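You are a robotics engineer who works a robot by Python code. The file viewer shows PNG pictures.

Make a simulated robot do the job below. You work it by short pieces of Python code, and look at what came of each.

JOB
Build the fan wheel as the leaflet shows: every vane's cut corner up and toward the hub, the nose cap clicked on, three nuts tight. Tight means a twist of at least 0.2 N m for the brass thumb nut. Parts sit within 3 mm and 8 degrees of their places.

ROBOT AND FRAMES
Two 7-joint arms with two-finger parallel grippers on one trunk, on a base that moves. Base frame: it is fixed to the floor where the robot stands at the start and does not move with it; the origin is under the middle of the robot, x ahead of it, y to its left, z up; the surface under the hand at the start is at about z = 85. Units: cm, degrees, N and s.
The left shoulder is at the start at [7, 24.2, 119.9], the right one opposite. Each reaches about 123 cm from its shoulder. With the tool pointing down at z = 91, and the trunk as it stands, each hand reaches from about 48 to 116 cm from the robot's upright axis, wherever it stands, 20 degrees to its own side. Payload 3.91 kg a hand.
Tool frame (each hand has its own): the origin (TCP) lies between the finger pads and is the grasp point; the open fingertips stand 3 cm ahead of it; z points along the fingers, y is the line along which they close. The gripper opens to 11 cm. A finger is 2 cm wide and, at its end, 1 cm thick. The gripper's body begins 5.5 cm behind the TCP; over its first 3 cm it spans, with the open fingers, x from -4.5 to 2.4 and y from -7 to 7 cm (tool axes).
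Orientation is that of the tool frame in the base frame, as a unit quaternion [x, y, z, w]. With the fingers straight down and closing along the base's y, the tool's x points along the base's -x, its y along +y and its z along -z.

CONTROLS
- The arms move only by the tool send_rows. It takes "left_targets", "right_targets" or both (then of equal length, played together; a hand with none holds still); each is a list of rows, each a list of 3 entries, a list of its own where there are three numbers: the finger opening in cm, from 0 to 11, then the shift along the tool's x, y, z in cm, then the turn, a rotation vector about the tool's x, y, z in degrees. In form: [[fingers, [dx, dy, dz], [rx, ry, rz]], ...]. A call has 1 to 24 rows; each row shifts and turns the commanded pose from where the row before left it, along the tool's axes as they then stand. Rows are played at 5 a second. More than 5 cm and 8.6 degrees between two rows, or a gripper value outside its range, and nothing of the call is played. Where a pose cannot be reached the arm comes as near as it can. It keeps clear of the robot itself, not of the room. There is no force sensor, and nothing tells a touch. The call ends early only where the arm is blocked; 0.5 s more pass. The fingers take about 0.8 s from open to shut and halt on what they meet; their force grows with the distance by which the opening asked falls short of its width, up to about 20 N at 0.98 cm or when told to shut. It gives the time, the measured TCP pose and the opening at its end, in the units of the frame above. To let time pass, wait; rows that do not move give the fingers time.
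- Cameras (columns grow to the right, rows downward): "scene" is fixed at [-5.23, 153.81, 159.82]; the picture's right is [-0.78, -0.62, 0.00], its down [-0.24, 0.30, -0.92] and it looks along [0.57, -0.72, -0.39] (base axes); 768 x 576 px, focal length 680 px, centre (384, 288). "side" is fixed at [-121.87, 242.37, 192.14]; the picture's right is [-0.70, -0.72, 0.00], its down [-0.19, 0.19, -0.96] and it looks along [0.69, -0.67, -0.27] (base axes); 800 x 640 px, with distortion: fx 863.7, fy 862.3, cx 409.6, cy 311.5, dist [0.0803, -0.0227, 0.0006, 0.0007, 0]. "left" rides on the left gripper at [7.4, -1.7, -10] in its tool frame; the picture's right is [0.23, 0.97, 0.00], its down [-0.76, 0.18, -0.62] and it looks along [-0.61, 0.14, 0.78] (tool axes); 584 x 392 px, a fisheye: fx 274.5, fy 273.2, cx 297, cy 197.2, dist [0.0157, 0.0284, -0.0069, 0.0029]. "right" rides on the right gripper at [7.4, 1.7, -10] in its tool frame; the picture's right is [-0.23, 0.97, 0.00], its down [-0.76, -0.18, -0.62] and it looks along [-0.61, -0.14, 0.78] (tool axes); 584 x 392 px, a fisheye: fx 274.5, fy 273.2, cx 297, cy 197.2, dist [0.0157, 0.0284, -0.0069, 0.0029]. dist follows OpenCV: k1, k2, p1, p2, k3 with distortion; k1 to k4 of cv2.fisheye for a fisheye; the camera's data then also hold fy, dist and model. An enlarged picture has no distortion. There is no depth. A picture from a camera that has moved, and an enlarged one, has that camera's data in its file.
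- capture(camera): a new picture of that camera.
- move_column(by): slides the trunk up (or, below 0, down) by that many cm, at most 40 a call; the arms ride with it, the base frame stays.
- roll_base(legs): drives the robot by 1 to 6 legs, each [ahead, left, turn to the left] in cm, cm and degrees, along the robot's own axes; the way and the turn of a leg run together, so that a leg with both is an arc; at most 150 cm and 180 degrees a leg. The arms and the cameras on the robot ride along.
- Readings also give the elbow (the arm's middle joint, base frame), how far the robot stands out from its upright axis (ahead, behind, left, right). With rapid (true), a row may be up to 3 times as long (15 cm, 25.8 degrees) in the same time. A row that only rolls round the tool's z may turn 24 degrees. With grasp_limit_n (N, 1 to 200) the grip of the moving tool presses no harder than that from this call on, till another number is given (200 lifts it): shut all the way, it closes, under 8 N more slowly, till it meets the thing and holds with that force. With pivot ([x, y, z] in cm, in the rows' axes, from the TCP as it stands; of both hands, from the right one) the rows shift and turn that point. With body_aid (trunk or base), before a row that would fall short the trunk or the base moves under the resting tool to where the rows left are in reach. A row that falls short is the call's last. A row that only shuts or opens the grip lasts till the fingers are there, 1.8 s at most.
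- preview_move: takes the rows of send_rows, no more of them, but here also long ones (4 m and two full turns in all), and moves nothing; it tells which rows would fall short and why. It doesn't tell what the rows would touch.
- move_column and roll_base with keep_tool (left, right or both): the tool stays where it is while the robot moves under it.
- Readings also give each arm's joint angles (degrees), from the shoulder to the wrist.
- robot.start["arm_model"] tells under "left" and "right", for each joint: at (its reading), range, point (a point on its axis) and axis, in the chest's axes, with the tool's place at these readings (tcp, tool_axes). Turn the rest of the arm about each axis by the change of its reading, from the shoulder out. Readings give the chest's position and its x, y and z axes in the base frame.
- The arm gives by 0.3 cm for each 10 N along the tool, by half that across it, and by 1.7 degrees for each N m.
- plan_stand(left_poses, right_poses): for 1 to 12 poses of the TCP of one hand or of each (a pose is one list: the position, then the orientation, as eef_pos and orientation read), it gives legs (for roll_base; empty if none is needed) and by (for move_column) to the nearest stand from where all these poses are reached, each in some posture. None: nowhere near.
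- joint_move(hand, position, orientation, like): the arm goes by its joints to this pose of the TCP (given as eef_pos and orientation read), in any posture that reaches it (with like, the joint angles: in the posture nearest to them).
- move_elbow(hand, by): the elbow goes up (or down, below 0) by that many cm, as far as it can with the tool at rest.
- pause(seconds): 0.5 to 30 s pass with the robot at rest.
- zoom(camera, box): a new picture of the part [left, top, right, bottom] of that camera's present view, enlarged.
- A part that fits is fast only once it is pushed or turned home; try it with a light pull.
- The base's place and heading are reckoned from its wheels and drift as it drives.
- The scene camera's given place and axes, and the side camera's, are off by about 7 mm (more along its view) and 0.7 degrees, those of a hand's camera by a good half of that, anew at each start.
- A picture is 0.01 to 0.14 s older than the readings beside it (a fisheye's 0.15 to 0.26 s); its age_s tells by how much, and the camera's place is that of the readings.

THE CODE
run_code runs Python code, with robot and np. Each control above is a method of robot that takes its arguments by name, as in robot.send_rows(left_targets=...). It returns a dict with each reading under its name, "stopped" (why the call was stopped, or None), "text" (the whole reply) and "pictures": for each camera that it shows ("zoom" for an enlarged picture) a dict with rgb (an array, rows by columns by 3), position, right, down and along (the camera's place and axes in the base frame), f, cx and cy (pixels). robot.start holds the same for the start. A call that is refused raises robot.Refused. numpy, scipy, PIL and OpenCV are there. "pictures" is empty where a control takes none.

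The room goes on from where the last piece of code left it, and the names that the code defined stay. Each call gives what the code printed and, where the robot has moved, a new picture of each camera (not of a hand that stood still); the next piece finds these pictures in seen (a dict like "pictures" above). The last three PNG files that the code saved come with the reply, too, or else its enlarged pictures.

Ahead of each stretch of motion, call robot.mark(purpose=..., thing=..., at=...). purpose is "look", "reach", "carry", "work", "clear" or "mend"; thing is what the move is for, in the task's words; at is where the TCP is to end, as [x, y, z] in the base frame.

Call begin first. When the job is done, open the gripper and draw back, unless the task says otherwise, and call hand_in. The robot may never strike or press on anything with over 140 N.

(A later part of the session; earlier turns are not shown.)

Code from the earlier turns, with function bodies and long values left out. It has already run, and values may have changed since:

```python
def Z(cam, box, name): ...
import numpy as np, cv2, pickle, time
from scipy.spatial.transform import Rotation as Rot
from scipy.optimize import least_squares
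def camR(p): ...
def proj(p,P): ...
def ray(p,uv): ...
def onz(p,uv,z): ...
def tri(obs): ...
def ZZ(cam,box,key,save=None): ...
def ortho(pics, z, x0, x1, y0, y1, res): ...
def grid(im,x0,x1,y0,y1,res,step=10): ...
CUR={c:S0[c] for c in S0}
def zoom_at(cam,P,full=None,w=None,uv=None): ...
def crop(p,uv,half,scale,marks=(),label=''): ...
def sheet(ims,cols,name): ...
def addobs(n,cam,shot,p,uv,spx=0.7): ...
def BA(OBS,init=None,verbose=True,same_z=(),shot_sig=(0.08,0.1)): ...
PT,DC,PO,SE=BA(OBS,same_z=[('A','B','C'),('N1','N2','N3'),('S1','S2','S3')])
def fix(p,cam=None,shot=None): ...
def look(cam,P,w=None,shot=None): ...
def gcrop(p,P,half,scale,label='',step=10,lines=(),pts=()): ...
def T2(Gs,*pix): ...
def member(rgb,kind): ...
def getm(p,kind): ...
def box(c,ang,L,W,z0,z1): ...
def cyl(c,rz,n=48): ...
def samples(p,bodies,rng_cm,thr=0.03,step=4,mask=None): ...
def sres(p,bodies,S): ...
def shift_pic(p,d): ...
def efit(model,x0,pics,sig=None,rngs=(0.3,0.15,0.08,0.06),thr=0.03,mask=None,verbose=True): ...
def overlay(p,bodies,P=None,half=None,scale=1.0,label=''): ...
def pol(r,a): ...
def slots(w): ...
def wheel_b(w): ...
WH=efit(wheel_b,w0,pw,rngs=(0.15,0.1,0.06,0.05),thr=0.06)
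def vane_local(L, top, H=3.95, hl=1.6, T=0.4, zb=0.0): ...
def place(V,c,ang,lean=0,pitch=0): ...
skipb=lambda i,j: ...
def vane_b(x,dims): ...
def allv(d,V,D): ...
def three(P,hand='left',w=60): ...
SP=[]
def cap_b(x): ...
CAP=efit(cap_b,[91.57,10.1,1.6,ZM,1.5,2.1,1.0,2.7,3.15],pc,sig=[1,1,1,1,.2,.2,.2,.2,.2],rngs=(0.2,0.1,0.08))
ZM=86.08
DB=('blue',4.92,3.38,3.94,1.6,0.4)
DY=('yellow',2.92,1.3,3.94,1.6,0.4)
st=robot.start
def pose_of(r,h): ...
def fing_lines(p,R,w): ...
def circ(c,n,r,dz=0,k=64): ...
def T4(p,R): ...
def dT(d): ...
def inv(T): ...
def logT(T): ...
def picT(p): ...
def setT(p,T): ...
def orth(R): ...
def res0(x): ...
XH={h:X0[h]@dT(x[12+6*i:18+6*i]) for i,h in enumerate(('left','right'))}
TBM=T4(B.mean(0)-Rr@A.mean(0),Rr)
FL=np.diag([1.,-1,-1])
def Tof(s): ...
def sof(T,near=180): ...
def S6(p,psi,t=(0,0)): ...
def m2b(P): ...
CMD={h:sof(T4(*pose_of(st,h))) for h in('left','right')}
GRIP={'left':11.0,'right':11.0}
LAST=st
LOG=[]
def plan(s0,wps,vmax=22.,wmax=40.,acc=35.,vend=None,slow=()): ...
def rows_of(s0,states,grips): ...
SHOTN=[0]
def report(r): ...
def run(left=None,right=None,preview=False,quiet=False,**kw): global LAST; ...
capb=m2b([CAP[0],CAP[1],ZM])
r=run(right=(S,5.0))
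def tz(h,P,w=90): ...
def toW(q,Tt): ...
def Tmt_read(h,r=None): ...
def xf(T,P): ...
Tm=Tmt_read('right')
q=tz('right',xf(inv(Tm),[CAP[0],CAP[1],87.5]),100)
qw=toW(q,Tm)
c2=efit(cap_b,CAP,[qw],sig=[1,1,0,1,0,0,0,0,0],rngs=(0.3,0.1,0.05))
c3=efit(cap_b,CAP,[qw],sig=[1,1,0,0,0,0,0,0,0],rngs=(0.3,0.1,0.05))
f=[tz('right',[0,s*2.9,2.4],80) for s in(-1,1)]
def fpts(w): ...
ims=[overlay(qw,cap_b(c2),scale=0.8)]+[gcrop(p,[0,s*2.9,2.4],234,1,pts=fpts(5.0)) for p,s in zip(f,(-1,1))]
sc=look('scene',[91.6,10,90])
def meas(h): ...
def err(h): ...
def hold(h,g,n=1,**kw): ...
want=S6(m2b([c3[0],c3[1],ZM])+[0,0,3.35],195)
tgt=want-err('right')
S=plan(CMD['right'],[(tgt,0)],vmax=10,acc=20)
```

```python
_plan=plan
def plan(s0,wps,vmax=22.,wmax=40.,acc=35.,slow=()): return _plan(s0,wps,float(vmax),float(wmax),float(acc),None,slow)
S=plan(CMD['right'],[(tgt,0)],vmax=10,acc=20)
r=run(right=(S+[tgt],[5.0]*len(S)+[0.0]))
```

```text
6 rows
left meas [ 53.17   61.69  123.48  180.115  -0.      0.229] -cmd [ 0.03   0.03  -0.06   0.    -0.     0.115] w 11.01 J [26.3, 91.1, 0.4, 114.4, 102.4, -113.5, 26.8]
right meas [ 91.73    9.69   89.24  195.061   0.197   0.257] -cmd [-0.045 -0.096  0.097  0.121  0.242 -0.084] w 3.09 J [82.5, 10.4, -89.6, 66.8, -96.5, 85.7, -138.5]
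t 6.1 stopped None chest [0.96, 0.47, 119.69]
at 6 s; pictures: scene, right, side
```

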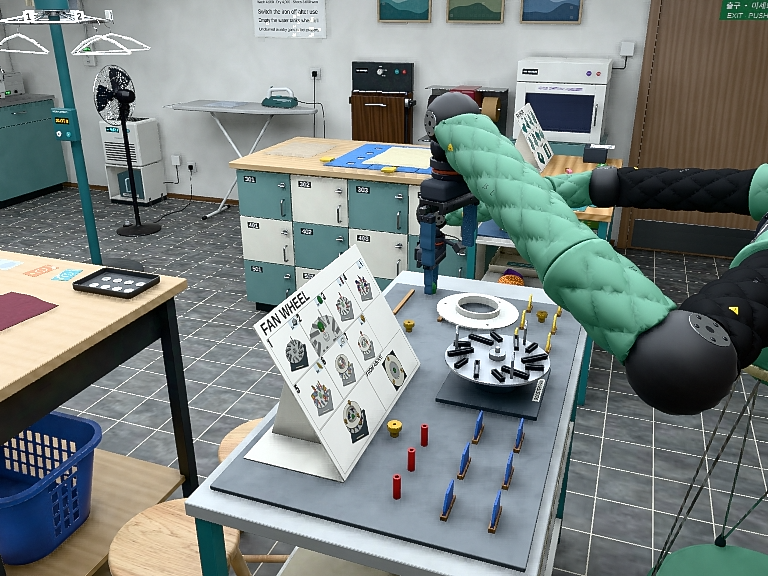

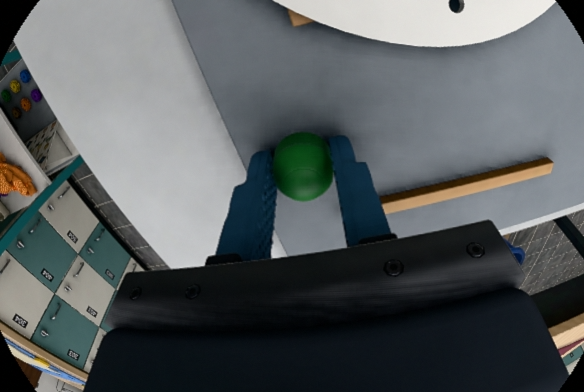

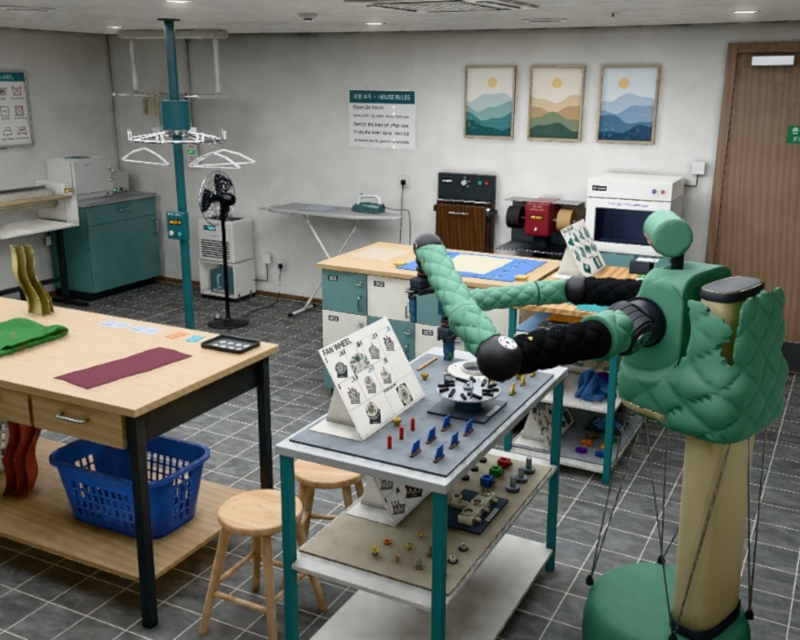

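```python
def upd():
    for c in seen: CUR[c]=seen[c]
upd()
def rz_body(rz,kind,n=48):
    V=cyl((0,0),rz,n)
    def m(x):  # tool frame: x[:3] bottom centre, x[3:5] tilt about tool x,y ; part's up = -z tool
        R=Rot.from_rotvec(np.radians([x[3],x[4],0])).as_matrix()@FL
        return [(V@R.T+x[:3],kind)]
    return m
CAPRZ=[(1.598,0),(1.598,1.2),(1.48,1.856),(0.937,2.7),(0.01,3.118)]
capm=rz_body(CAPRZ,'green')
q=tz('right',[0,0,2],100)
cap_t=efit(capm,[0,0,3.39,0,0],[q],sig=[1,1,0,0,0],rngs=(0.2,0.1,0.05)); print(cap_t)
overlay(q,capm(cap_t)).save('z1.png')
hubb=m2b([WH[0],WH[1],PT['hub'][2]]); print(hubb)
tgt=S6(hubb+[0,0,1.0+3.39],195)
a=CMD['right'].copy(); a[2]=107; b=tgt.copy(); b[2]=107
SR=plan(CMD['right'],[(a,14),(b,7),(tgt,0)],slow=[(1,1.5,6)])
sp=[m2b([*x[:2],90.09]) for x in SP]
tl=S6(sp[0]+[0,0,1.4+3.5],180)
SL=plan(CMD['left'],[(tl+[0,0,8,0,0,0],8),(tl,0)],vmax=16)
run(right=(SR,0.0),left=(SL,3.0),preview=True)
robot.mark(purpose='carry',thing='nose cap',at=list(hubb+[0,0,2.2]))
r=run(right=(SR,0.0),left=(SL,3.0))
```

```text
n [232] med|r| 1.01 inl 0.56
[-0.165 -0.008  3.39   0.     0.   ]
[52.85  42.536 95.213]
20 rows: every row is in reach
20 rows
left meas [ 52.53   67.76   94.73  180.115  -0.114  -0.115] -cmd [-0.384 -0.072 -0.034  0.115 -0.114 -0.115] w 3.02 J [27.9, 102.7, -42.6, 115.3, 94.0, -72.1, 17.5]
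right meas [ 52.89   42.33   99.79  195.061   0.212   0.144] -cmd [ 0.04  -0.206  0.187  0.061  0.212  0.144] w 3.09 J [88.2, -13.4, -88.9, 88.6, -92.1, 91.0, -93.1]
t 11.2 stopped None chest [0.96, 0.79, 119.87]
at 11 s; pictures: scene, right, left, side, z1.png
```

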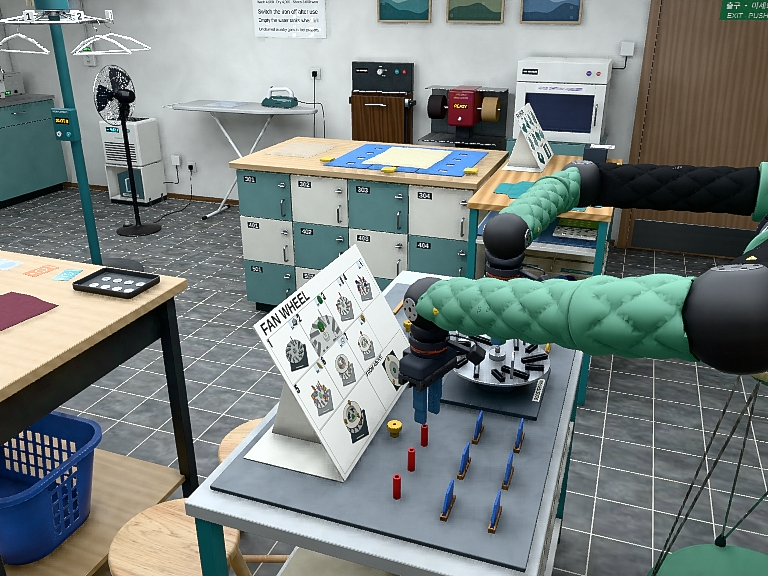

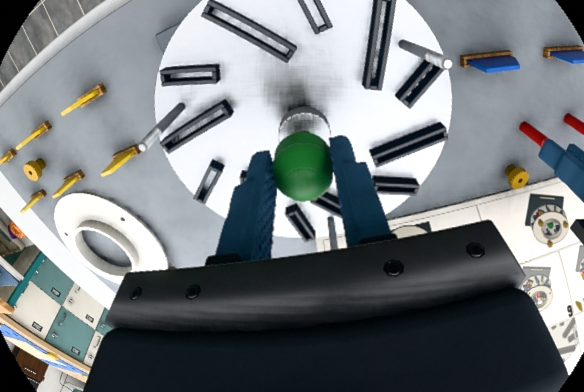

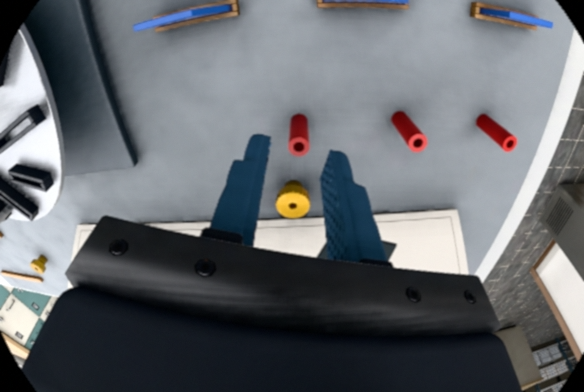

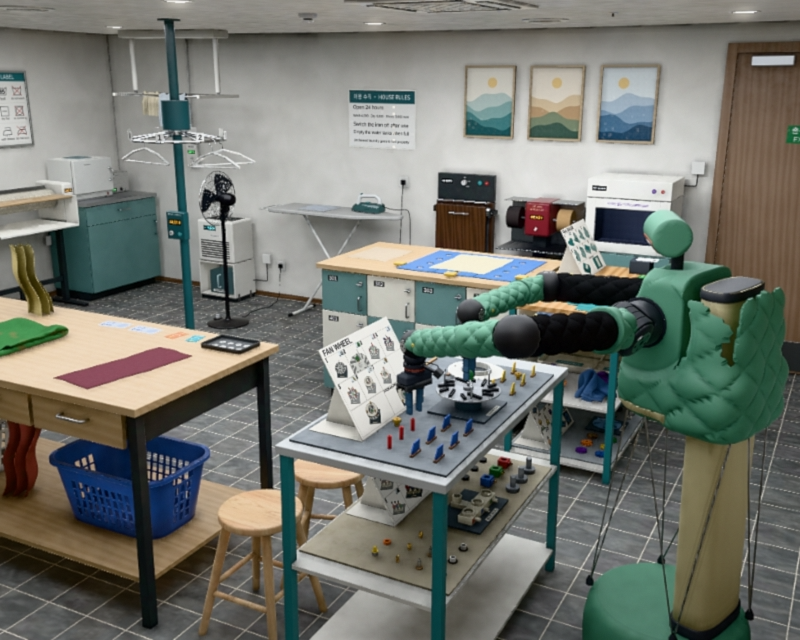

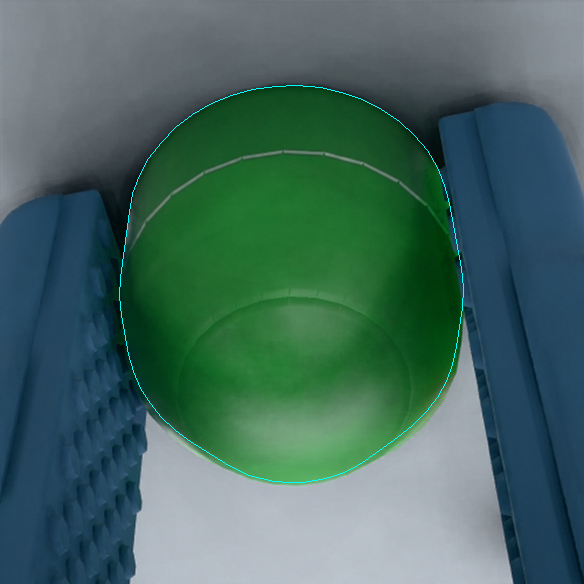

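```python
upd()
def finger_bodies(w):
    B=[]
    for s in(-1,1):
        B.append(np.array([[x,s*(w/2+y),z] for x in(-1.05,1.05) for y,z in((-0.03,3.05),(1.1,3.05),(-0.03,0.4),(1.25,0.4))]))
        B.append(np.array([[x,s*(w/2+y),z] for x in(-1.1,1.1) for y,z in((-0.03,0.7),(1.6,0.7),(-0.03,-5.5),(2.2,-5.5))]))
    B.append(np.array([[x,y,z] for x in(-4.5,2.6) for y in(-7,7) for z in(-5.4,-7)]))
    return B
def make_mask(occ):
    """occ: list of vertex arrays in the pictures' frame (convex occluders)"""
    cache={}
    def mask(p,X,m):
        k=id(p['rgb'])
        if k not in cache:
            H,W=p['rgb'].shape[:2]; Zb=np.full((H,W),1e9,np.float32)
            for V in occ:
                dep=(V-p['position'])@p['along']
                if dep.min()<0.5: continue
                uv=proj(p,V); hh=cv2.convexHull(np.clip(uv,-2e4,2e4).astype(np.int32)); M=np.zeros((H,W),np.uint8); cv2.fillConvexPoly(M,hh,1)
                M=cv2.dilate(M,np.ones((13,13),np.uint8)); Zb[M>0]=np.minimum(Zb[M>0],np.linalg.norm(V-p['position'],axis=1).min())
            cache[k]=Zb
        Zb=cache[k]; return Zb[int(m[1]),int(m[0])]<np.linalg.norm(X-p['position'])-0.3
    return mask
def tiles_for(h,Tm,pts,w=110):
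    full=setT(CUR[h],Tm@XH[h]); uv=proj(full,pts)
    ok=(uv[:,0]>10)&(uv[:,0]<574)&(uv[:,1]>5)&(uv[:,1]<235); uv=uv[ok]; out=[]
    while len(uv):
        best=None
        for c in uv:
            for d in((1,1),(1,-1),(-1,1),(-1,-1),(0,0)):
                cc=c+np.array(d)*(w/2-14); k=(np.abs(uv-cc)<=w/2-13).all(1)
                if best is None or k.sum()>best[0].sum(): best=(k,cc)
        k,cc=best; cc=(uv[k].min(0)+uv[k].max(0))/2; uv=uv[~k]
        q=setT(zoom_at(h,None,uv=cc,w=w),XH[h]); q['cam']=h; out.append(q)
    return out
def studs_xy(w): return [w[:2]+pol(8.5,w[3]+120*k) for k in range(3)]   # A, C, B
ZD=WH[2]
PLACED={'cap':False,'sp':[],'vane':[]}
def vane_at(i,w=None):
    c,a,L=slots(WH if w is None else w)[i]; D=DB if i<6 else DY
    return place(vane_local(*D[1:],zb=0.9),[*c,ZD],a+180)
def wheel_occ():
    o=[cyl(c,[(0.3,ZD),(0.3,98.9)],12) for c in studs_xy(WH)]
    o+=[cyl(studs_xy(WH)[k],[(0.63,ZD),(0.63,ZD+4)],12) for k in PLACED['sp']]
    o+=[vane_at(i) for i in PLACED['vane']]
    if PLACED['cap']: o.append(cyl(WH[:2],[(r,z+ZD+1.2) for r,z in CAPRZ],12))
    return o
def locate(h,bodies,pics,Tm,occ=(),rngs=(0.3,0.15,0.08,0.05),sig=(.3,.3,.3,.5,.5,.5),thr=0.05):
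    """tool pose in the model frame from static bodies; pics have tool-frame poses"""
    T=Tm.copy(); w=LAST[h+'_grip_width']; x=np.zeros(6)
    def mod(x):
        Ti=inv(Tm@dT(x)); return [(xf(Ti,b[0]),)+tuple(b[1:]) for b in bodies]
    for k,rg in enumerate(rngs):
        Ti=inv(Tm@dT(x)); mk=make_mask(finger_bodies(w)+[xf(Ti,V) if fr=='m' else V for V,fr in occ])
        B=mod(x); SS=[samples(p,B,rg,thr,mask=mk) for p in pics]
        f=lambda y:np.concatenate([sres(p,mod(y),S) for p,S in zip(pics,SS) if len(S)]+[y/np.array(sig)*3])
        s=least_squares(f,x,loss='cauchy',f_scale=max(1.0,rg*12)); x=s.x
    r=f(x)[:-6]; print(' locate n',len(r),'med %.2f inl %.2f'%(np.median(np.abs(r)),np.mean(np.abs(r)<1.5)),'delta',x)
    return Tm@dT(x),SS
def slot_pts(w=None):
    return np.array([[*(c+pol(s*L/2,a)),ZD+0.5] for c,a,L in slots(WH if w is None else w) for s in(-1,0,1)])
def show(pics,bodies,T,name,cols=3,scale=0.7):
    Ti=inv(T); sheet([overlay(p,[(xf(Ti,b[0]),) for b in bodies],scale=scale) for p in pics],cols,name)
Tm=Tmt_read('right')
pics=tiles_for('right',Tm,slot_pts()); print(len(pics))
Tv,SS=locate('right',wheel_b(WH),pics,Tm,[(V,'m') for V in wheel_occ()]+[(capm(cap_t)[0][0],'t')])
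print(sof(Tm),sof(Tv))
show(pics,wheel_b(WH),Tv,'z1.png')
SHOTS=[dict(h='right',Tb=T4(*pose_of(LAST,'right')),Tc=Tv@XH['right'],pics=pics,SS=SS)]
q=tz('right',[0,0,3],100)
Ti=inv(Tv)
gcrop(q,[0,0,3],290,1.5,lines=[xf(Ti,circ(np.array([*WH[:2],z]),[0,0,1],r)) for r,z in((1.7,ZD),(1.7,ZD+1.2),(0.5,95.43))]+[circ(np.array(cap_t[:3]),[0,0,-1],r,z) for r,z in CAPRZ]).save('z2.png')
```

```text
10
 locate n 3316 med 0.29 inl 0.99 delta [ 0.109  0.032 -0.019  0.091 -0.039  0.006]
[ 52.728  42.679 100.01  195.038   0.227   0.112] [ 52.615  42.681 100.029 195.032   0.149   0.05 ]
Traceback (most recent call last):
  File "code26", line 73, in <module>
    gcrop(q,[0,0,3],290,1.5,lines=[xf(Ti,circ(np.array([*WH[:2],z]),[0,0,1],r)) for r,z in((1.7,ZD),(1.7,ZD+1.2),(0.5,95.43))]+[circ(np.array(cap_t[:3]),[0,0,-1],r,z) for r,z in CAPRZ]).save('z2.png')
                                         ~~~~^^^^^^^^^^^^^^^^^^^^^^^^^^^^^^^^^
  File "code19", line 15, in circ
    a=np.cross(n,[1,0,0]); a/=np.linalg.norm(a); b=np.cross(n,a); t=np.linspace(0,2*np.pi,k+1)
                           ^^^^^^^^^^^^^^^^^^^^
numpy._core._exceptions._UFuncOutputCastingError: Cannot cast ufunc 'divide' output from dtype('float64') to dtype('int64') with casting rule 'same_kind'
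at 11 s; pictures: z1.png
```

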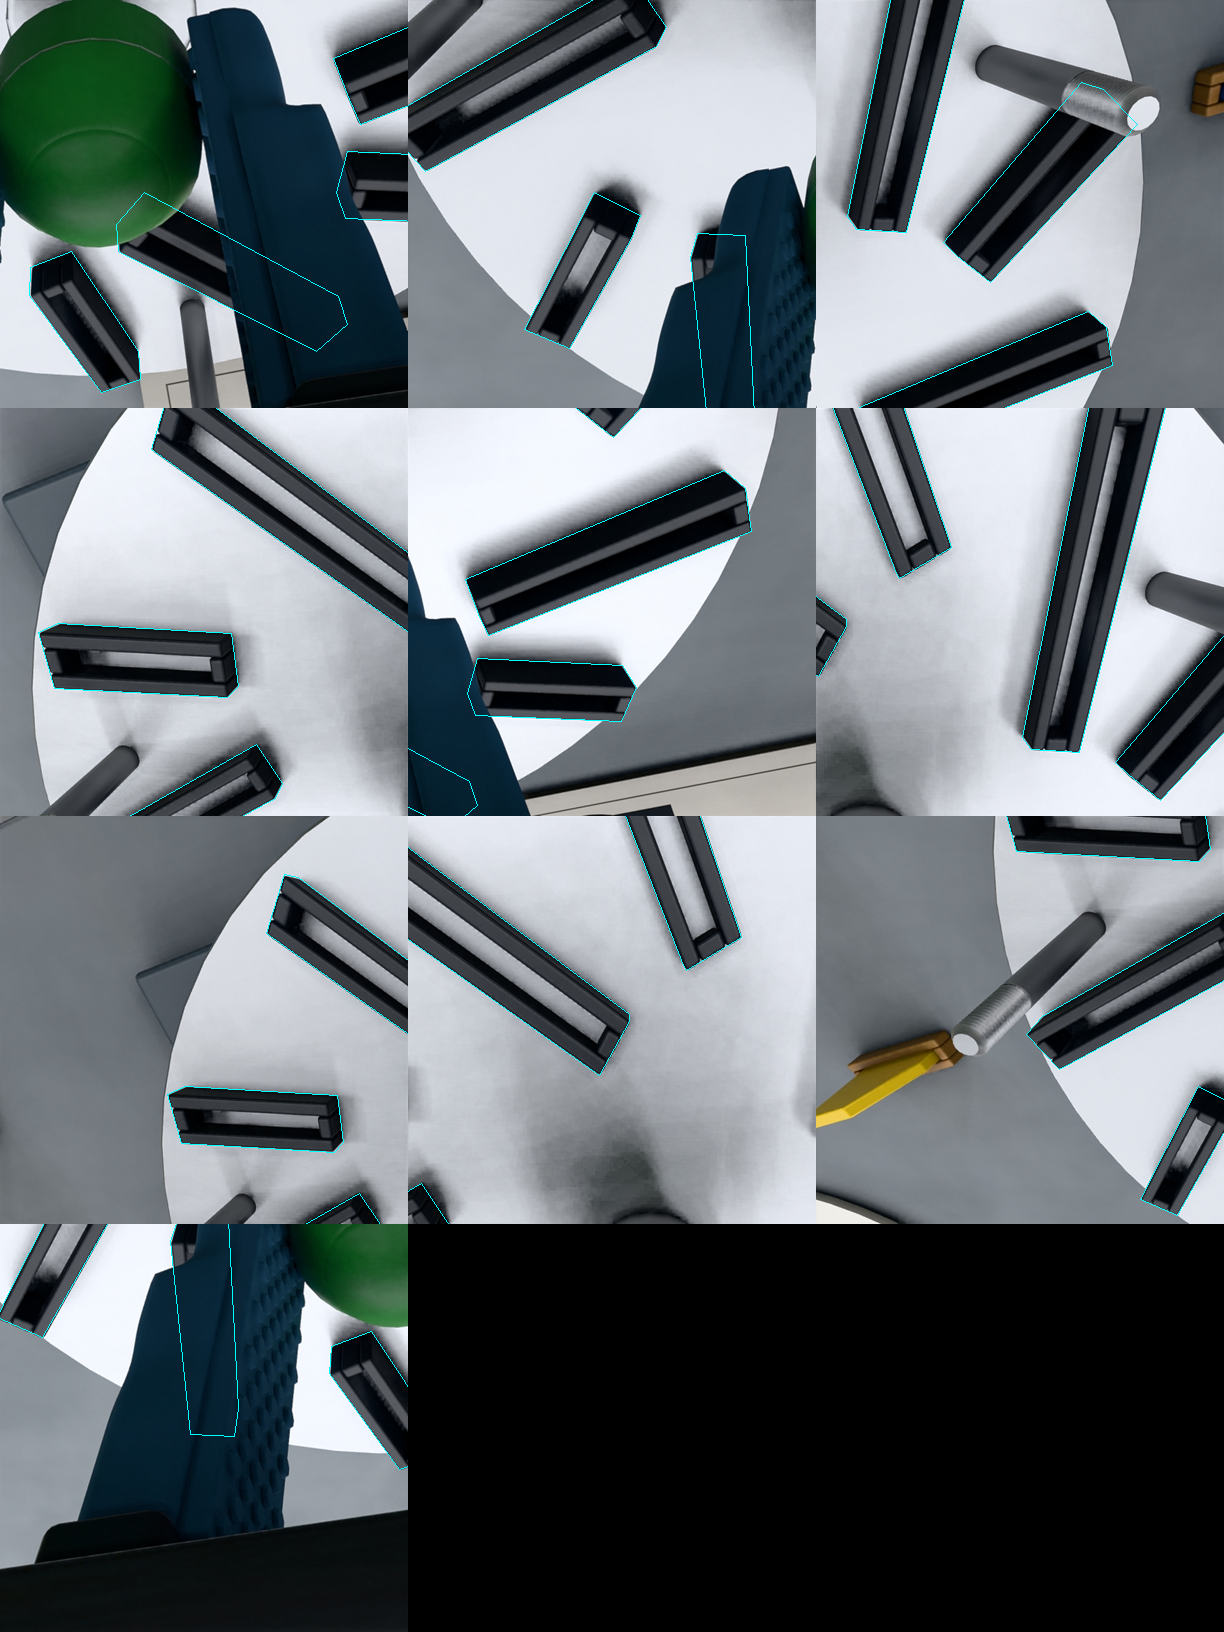

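```python
def circ(c,n,r,dz=0,k=64):
    n=np.array(n,float); a=np.cross(n,[1,0,0]); a/=np.linalg.norm(a); b=np.cross(n,a); t=np.linspace(0,2*np.pi,k+1)
    return np.array(c,float)+dz*n+r*(np.outer(np.cos(t),a)+np.outer(np.sin(t),b))
hubL=[circ([*WH[:2],z],[0,0,1],r) for r,z in((1.7,ZD),(1.7,ZD+1.2),(0.5,95.43))]
capL=[circ(cap_t[:3],[0,0,-1],r,z) for r,z in CAPRZ]
q=tz('right',[0,0,3.3],120)
gcrop(q,[0,0,3.3],290,1.7,lines=[xf(Ti,L) for L in hubL]+capL).save('z1.png')
P=[*WH[:2],96.5]
sd=look('side',P,100); gcrop(sd,P,110,4,lines=hubL+[xf(Tv,L) for L in capL]).save('z2.png')
```

```text
at 11 s; pictures: z1.png, z2.png
```

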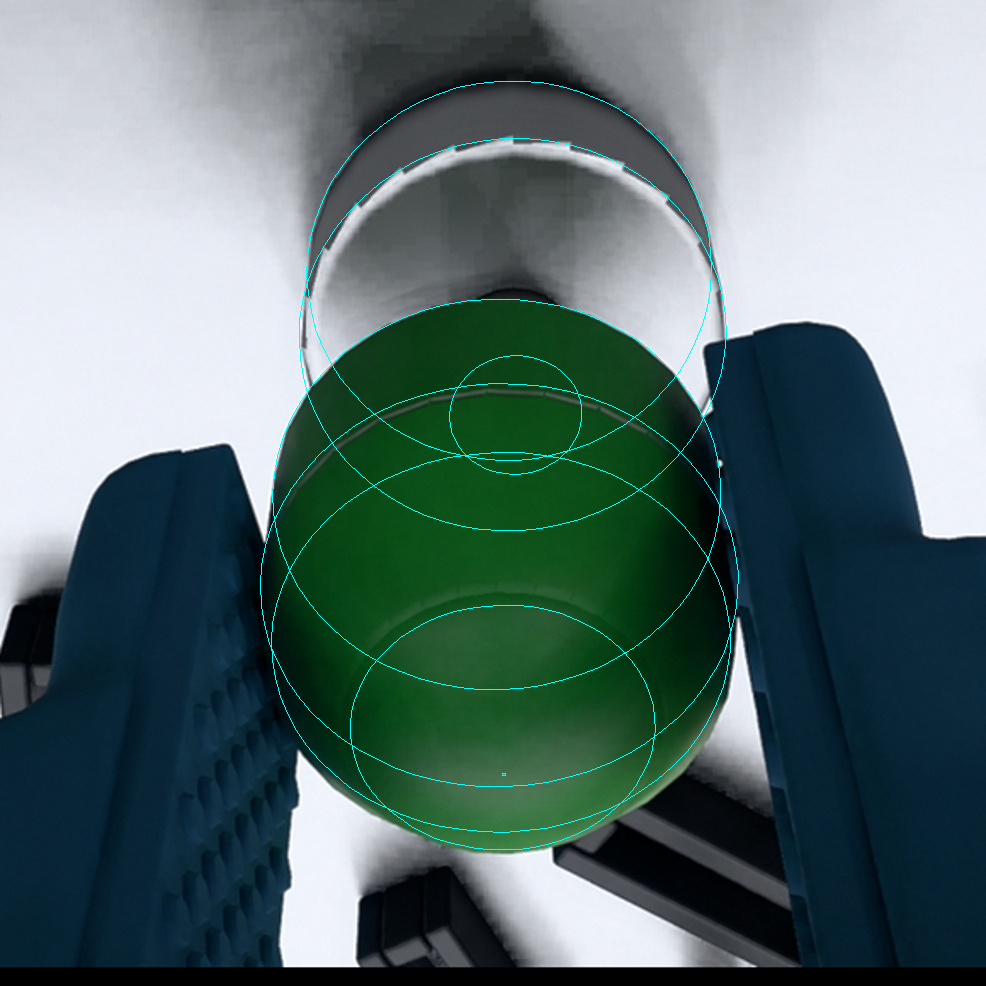

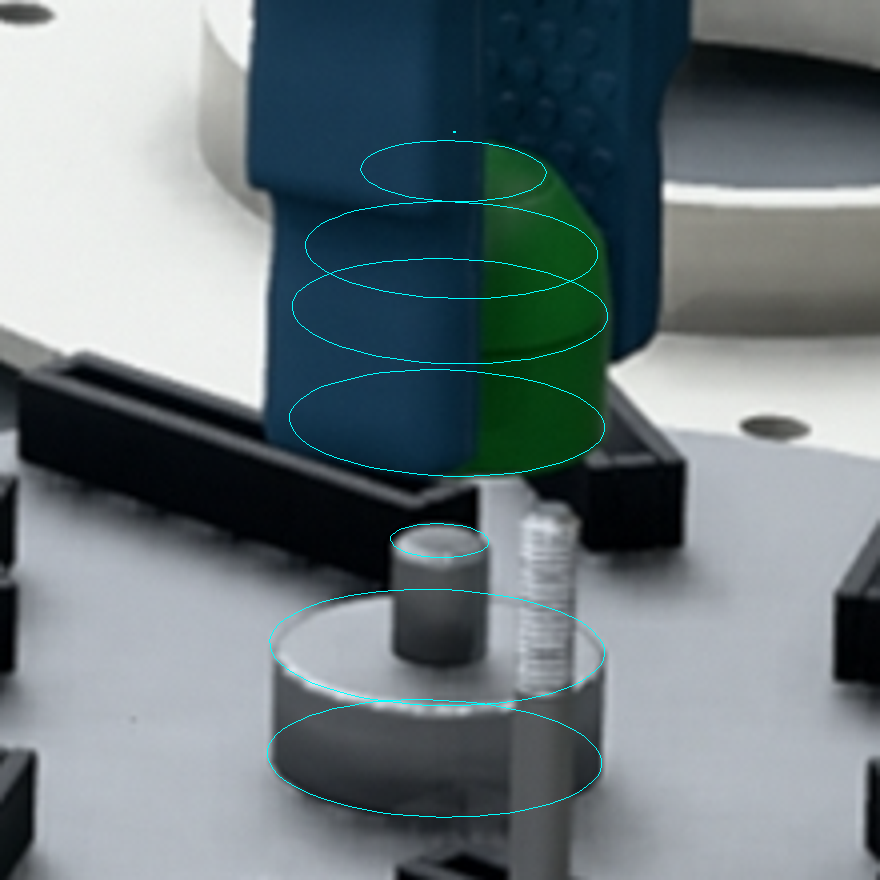

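```python
CAPRZ=[(1.598,0),(1.598,1.35),(1.45,1.95),(0.95,2.65),(0.01,3.118)]; capm=rz_body(CAPRZ,'green')
def retarget(h,Tv,Tdes):
    """command state that takes the tool from its seen pose Tv to Tdes (model frame)"""
    return CMD[h]+sof(TBM@Tdes,CMD[h][3])-sof(TBM@Tv,CMD[h][3])
def des_round(Tv,part,P,psi=None):
    """tool pose that puts the part's bottom centre (tool frame, with tilt) on P, upright"""
    Rp=Rot.from_rotvec(np.radians([part[3],part[4],0])).as_matrix()
    s=sof(Tv); T=Tof(S6(P,s[3] if psi is None else psi))@inv(T4(part[:3],Rp)); return T
hub=np.array([*WH[:2],95.43])
print(xf(Tv,cap_t[:3])-hub)
tgt=retarget('right',Tv,des_round(Tv,cap_t,hub+[0,0,0.2])); print(tgt-CMD['right'])
r=run(right=(plan(CMD['right'],[(tgt,0)],vmax=4,acc=10),0.0))
def cap_now(h): CUR[h]=robot.capture(camera=h)['pictures'][h]
def see_wheel(h,held=(),store=True):
    cap_now(h); Tm=Tmt_read(h)@dT(BIAS[h]); pics=tiles_for(h,Tm,slot_pts())
    Tv,SS=locate(h,wheel_b(WH),pics,Tm,[(V,'m') for V in wheel_occ()]+[(V,'t') for V in held])
    if store: SHOTS.append(dict(h=h,Tb=T4(*pose_of(LAST,h)),Tc=Tv@XH[h],pics=pics,SS=SS))
    return Tv
BIAS={'left':np.zeros(6),'right':np.zeros(6)}
Tv=see_wheel('right',[capm(cap_t)[0][0]])
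print(xf(Tv,cap_t[:3])-hub, sof(Tv))
```

```text
[ 0.083 -0.161  1.209]
[-0.087  0.169 -1.009  0.    -0.149 -0.05 ]
3 rows
left meas [ 52.54   67.76   94.7   180.115  -0.229  -0.115] -cmd [-0.374 -0.072 -0.064  0.115 -0.229 -0.115] w 3.02 J [27.9, 102.6, -42.6, 115.3, 94.0, -72.1, 17.5]
right meas [ 52.78   42.57   98.79  194.947  -0.114  -0.015] -cmd [ 0.017 -0.135  0.196 -0.053  0.035  0.035] w 3.09 J [87.8, -13.7, -89.6, 88.4, -92.7, 90.6, -93.0]
t 12.4 stopped None chest [0.97, 0.8, 119.87]
 locate n 2980 med 0.24 inl 0.98 delta [ 0.077 -0.021 -0.009  0.037 -0.32  -0.116]
[0.043 0.025 0.2  ] [ 52.55   42.879  99.019 195.04   -0.052  -0.365]
at 12 s; pictures: scene, right, side, 201_zoom.png, 202_zoom.png, 203_zoom.png
```

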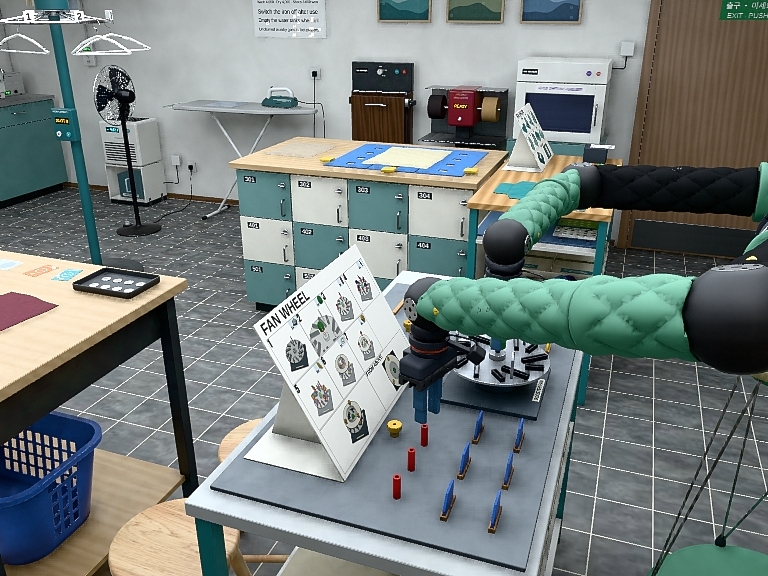

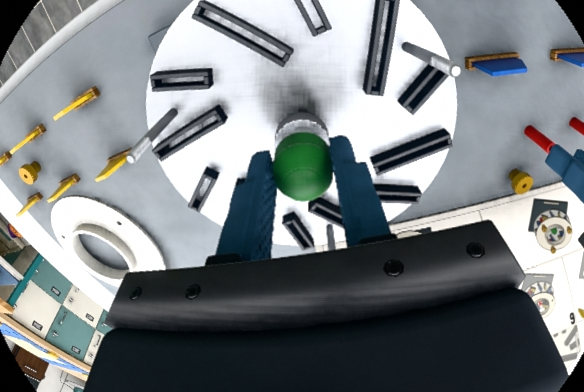

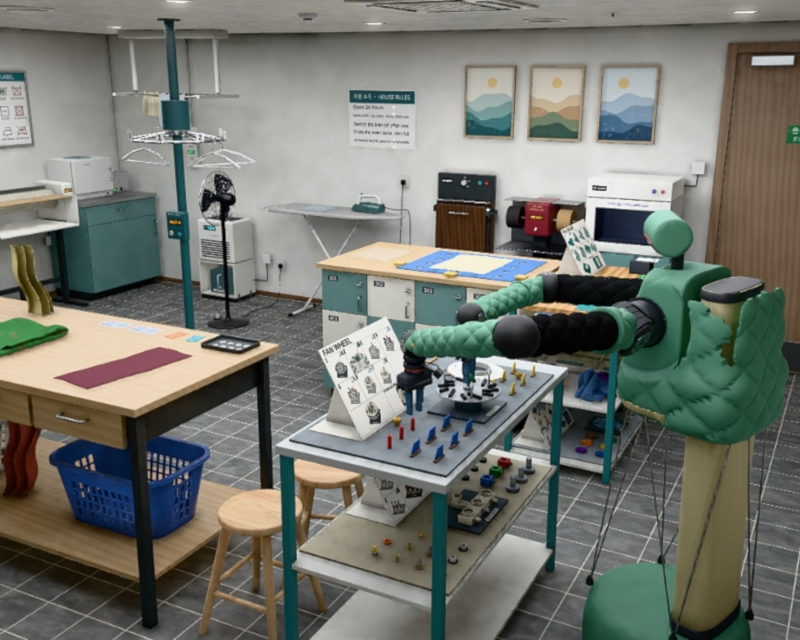

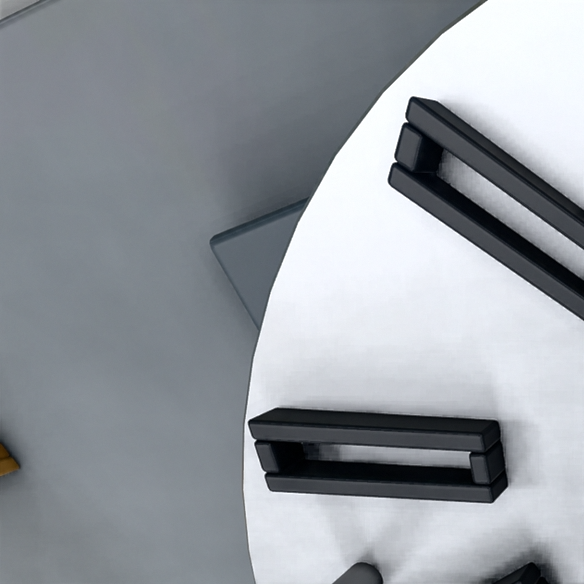

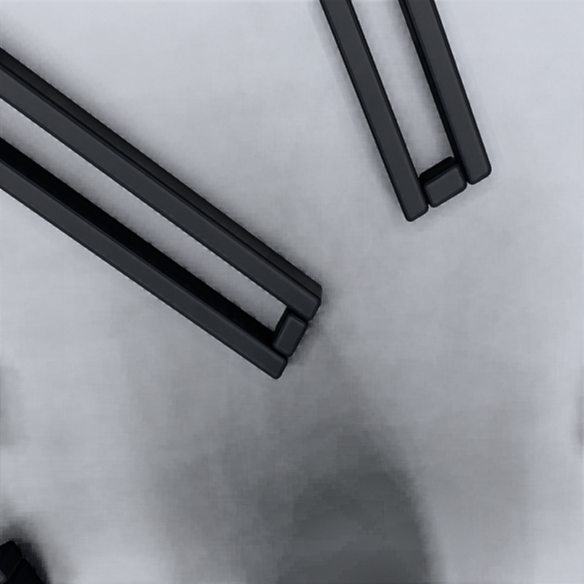

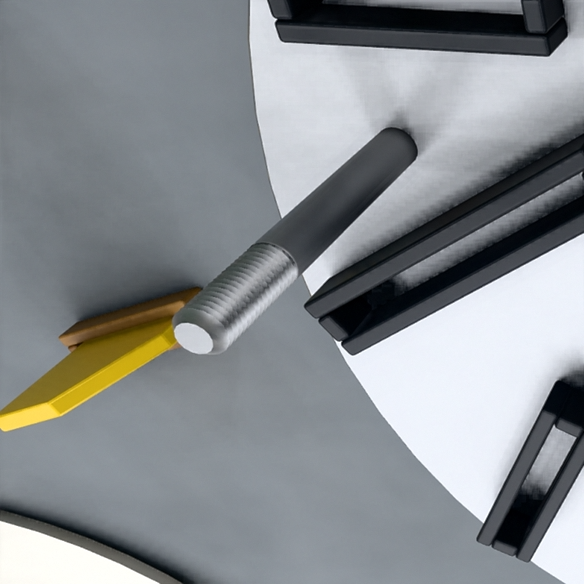

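```python
tgt=CMD['right']+[-0.035,-0.02,-1.35-0.6,0,0,0.1]
robot.mark(purpose='work',thing='nose cap',at=list(hubb+[0,0,2.2]))
r=run(right=(plan(CMD['right'],[(tgt,0)],vmax=2,acc=8),0.0))
Tv=see_wheel('right',[capm(cap_t)[0][0]])
print(xf(Tv,cap_t[:3])-[*WH[:2],ZD+1.2], sof(Tv))
Ti=inv(Tv); q=tz('right',[0,0,3.3],120)
capL=[circ(cap_t[:3],[0,0,-1],r,z) for r,z in CAPRZ[:2]]
A=gcrop(q,[0,0,3.3],290,1.2,lines=[xf(Ti,L) for L in hubL[:2]]+capL)
P=[*WH[:2],95.5]
sd=look('side',P,100); B=gcrop(sd,P,87,4,lines=hubL[:2]+[xf(Tv,L) for L in capL]); sheet([A,B],2,'z1.png')
```

```text
6 rows
left meas [ 52.49   67.74   94.72  180.115  -0.229  -0.115] -cmd [-0.424 -0.092 -0.044  0.115 -0.229 -0.115] w 3.02 J [27.9, 102.5, -42.6, 115.2, 94.0, -72.2, 17.5]
right meas [ 52.66   42.55   97.49  195.061   0.257  -0.197] -cmd [-0.068 -0.135  0.846  0.06   0.406 -0.247] w 3.09 J [87.1, -13.6, -90.5, 88.3, -93.5, 89.6, -93.2]
t 13.9 stopped None chest [0.8, 0.81, 119.84]
 locate n 2972 med 0.27 inl 0.98 delta [ 0.006 -0.057  0.015  0.1   -0.059 -0.029]
[-0.002  0.003  0.026] [ 52.509  42.843  97.694 195.066   0.191  -0.312]
at 14 s; pictures: scene, right, side, z1.png
```

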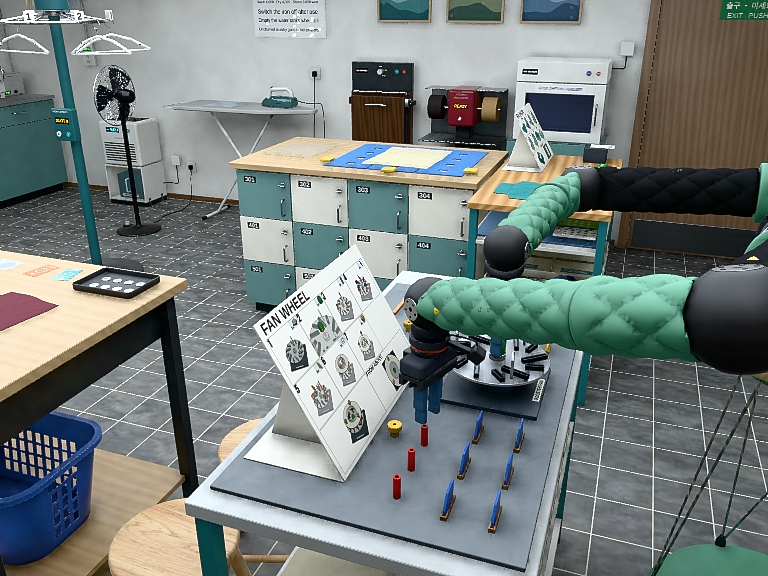

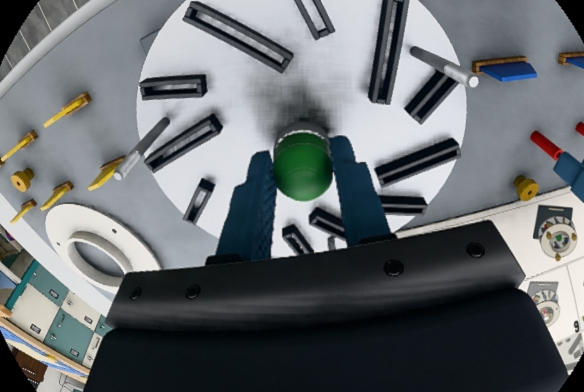

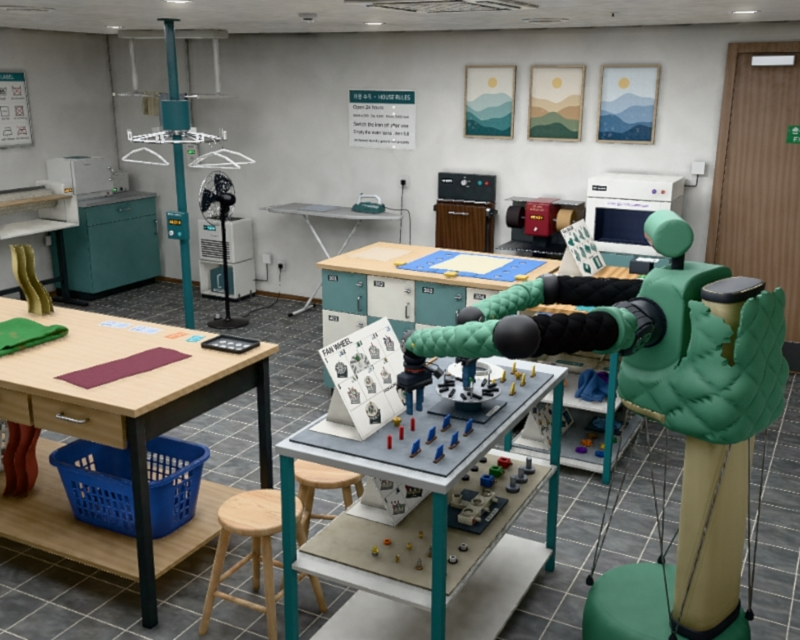

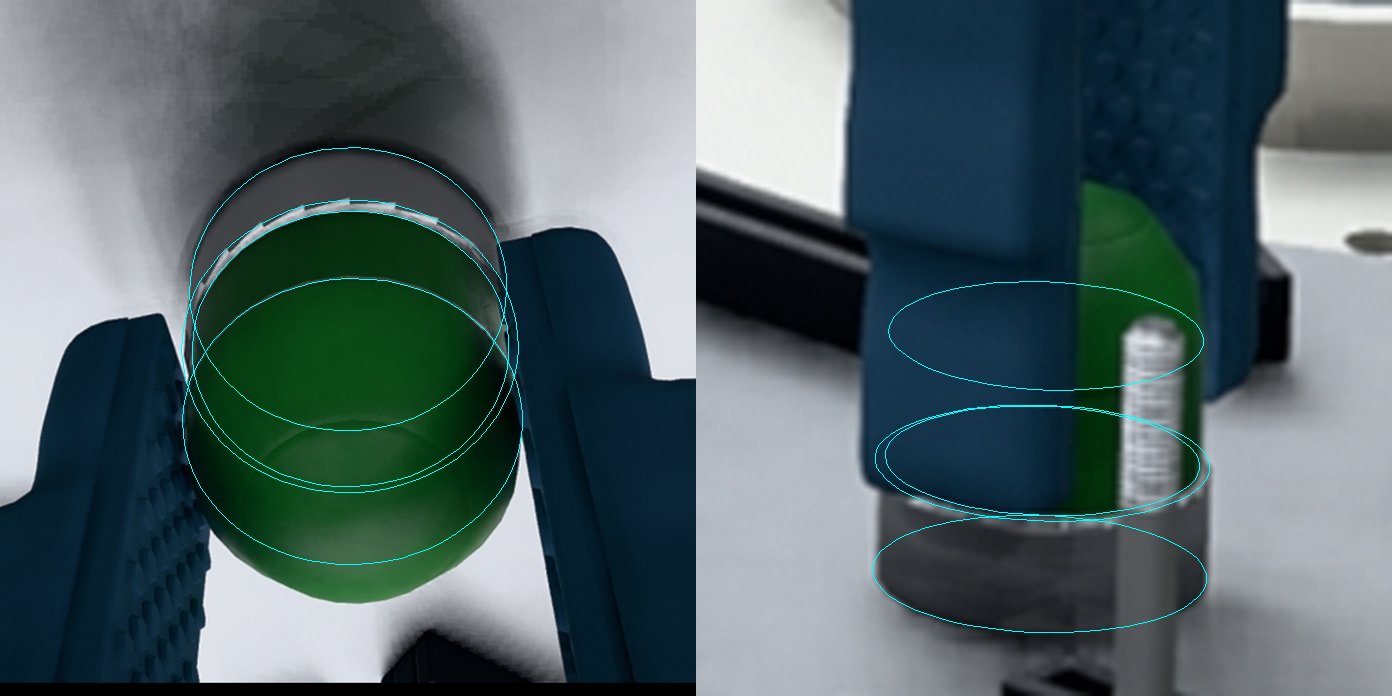

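```python
tgt=CMD['right']+[0,0,0.65+0.25,0,0,0]
r=run(right=(plan(CMD['right'],[(tgt,0)],vmax=2,acc=8),0.0))
Tv=see_wheel('right',[capm(cap_t)[0][0]])
print(xf(Tv,cap_t[:3])-[*WH[:2],ZD+1.2], sof(Tv))
Ti=inv(Tv); q=tz('right',[0,0,3.3],120)
A=gcrop(q,[0,0,3.3],290,1.2,lines=[xf(Ti,L) for L in hubL[:2]]+capL)
sd=look('side',P,100); B=gcrop(sd,P,87,4); sheet([A,B],2,'z1.png')
```

```text
4 rows
left meas [ 52.57   67.77   94.69  180.115  -0.229  -0.115] -cmd [-0.344 -0.062 -0.074  0.115 -0.229 -0.115] w 3.02 J [27.9, 102.6, -42.6, 115.2, 94.1, -72.2, 17.5]
right meas [ 52.67   42.57   97.49  195.174   0.114   0.015] -cmd [-0.058 -0.115 -0.054  0.174  0.263 -0.035] w 3.09 J [87.2, -13.7, -90.5, 88.3, -93.3, 89.7, -93.1]
t 14.9 stopped None chest [0.82, 0.73, 119.77]
 locate n 2978 med 0.26 inl 0.97 delta [ 0.009 -0.064  0.018  0.106 -0.128  0.055]
[-0.001  0.008  0.022] [ 52.518  42.855  97.691 195.096   0.059  -0.169]
at 15 s; pictures: scene, side, z1.png
```

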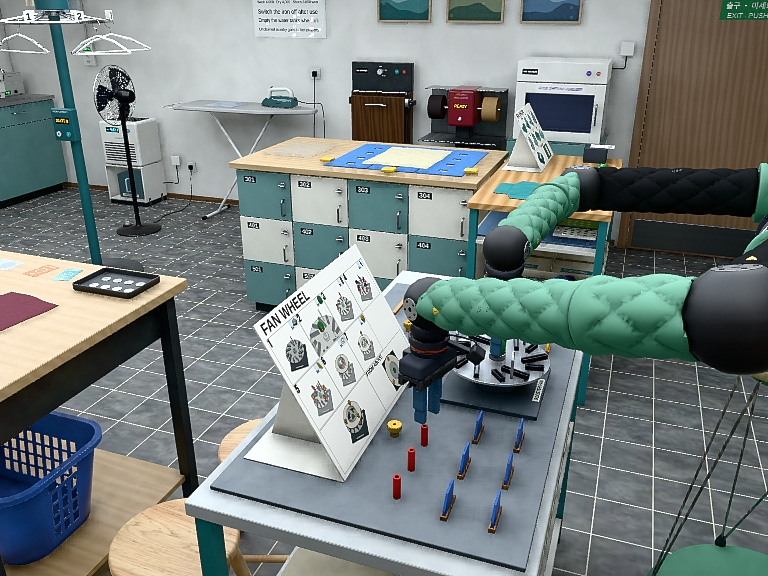

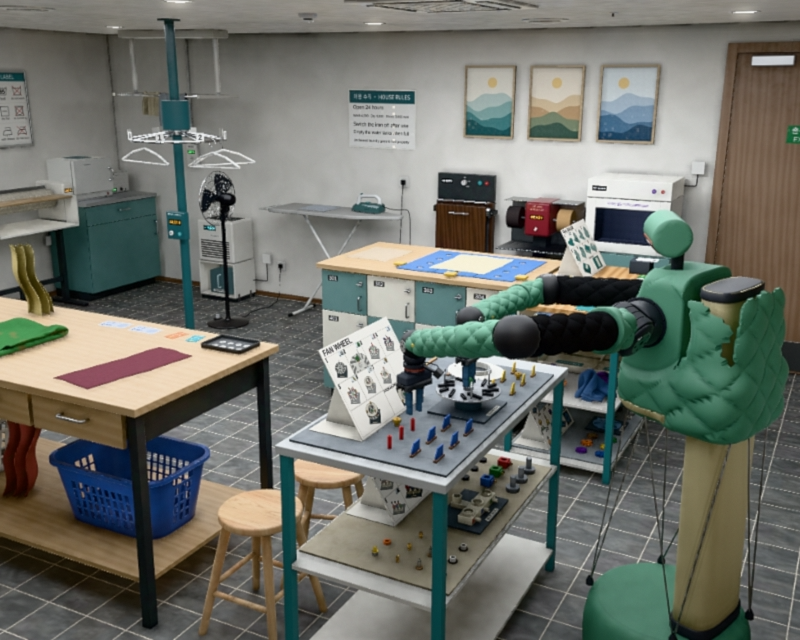

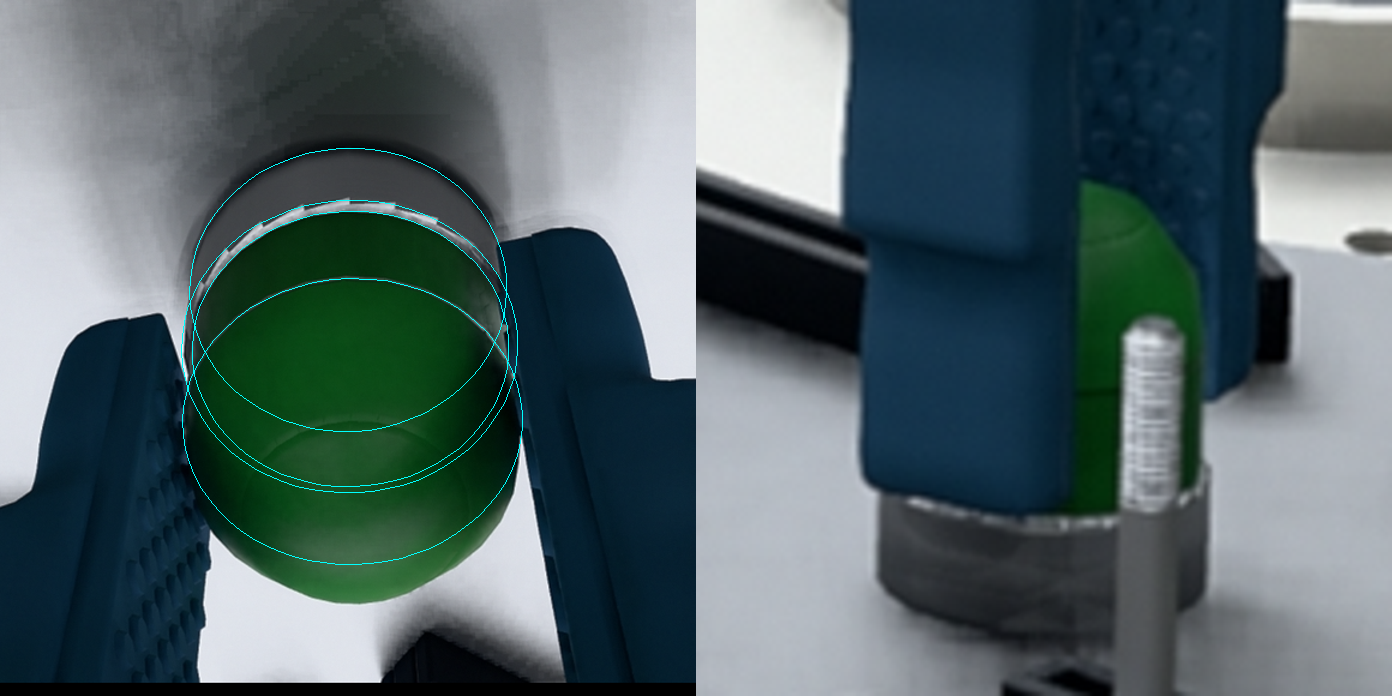

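```python
tgt=CMD['right']+[0,0,0.25,0,0,0]
r=run(right=([tgt,tgt],0.0))
Tv=see_wheel('right',[capm(cap_t)[0][0]])
print(xf(Tv,cap_t[:3])-[*WH[:2],ZD+1.2], sof(Tv))
Ti=inv(Tv); q=tz('right',[0,0,3.3],120)
A=gcrop(q,[0,0,3.3],290,1.2,lines=[xf(Ti,L) for L in hubL[:2]]+capL)
sd=look('side',P,100); B=gcrop(sd,P,87,4); sheet([A,B],2,'z1.png')
```

```text
2 rows
left meas [ 52.54   67.75   94.72  180.115  -0.229  -0.115] -cmd [-0.374 -0.082 -0.044  0.115 -0.229 -0.115] w 3.02 J [27.9, 102.6, -42.6, 115.3, 94.0, -72.1, 17.5]
right meas [ 52.68   42.77   97.9   194.947  -0.227  -0.03 ] -cmd [-0.048  0.085  0.106 -0.053 -0.078 -0.079] w 3.09 J [87.5, -13.8, -90.2, 88.1, -93.0, 90.1, -93.1]
t 15.4 stopped None chest [0.79, 0.73, 119.8]
 locate n 2911 med 0.27 inl 0.97 delta [ 0.034 -0.192  0.06  -0.059 -0.207 -0.102]
[0.022 0.068 0.392] [ 52.536  42.925  98.06  195.027  -0.102  -0.247]
at 15 s; pictures: scene, right, side, z1.png
```

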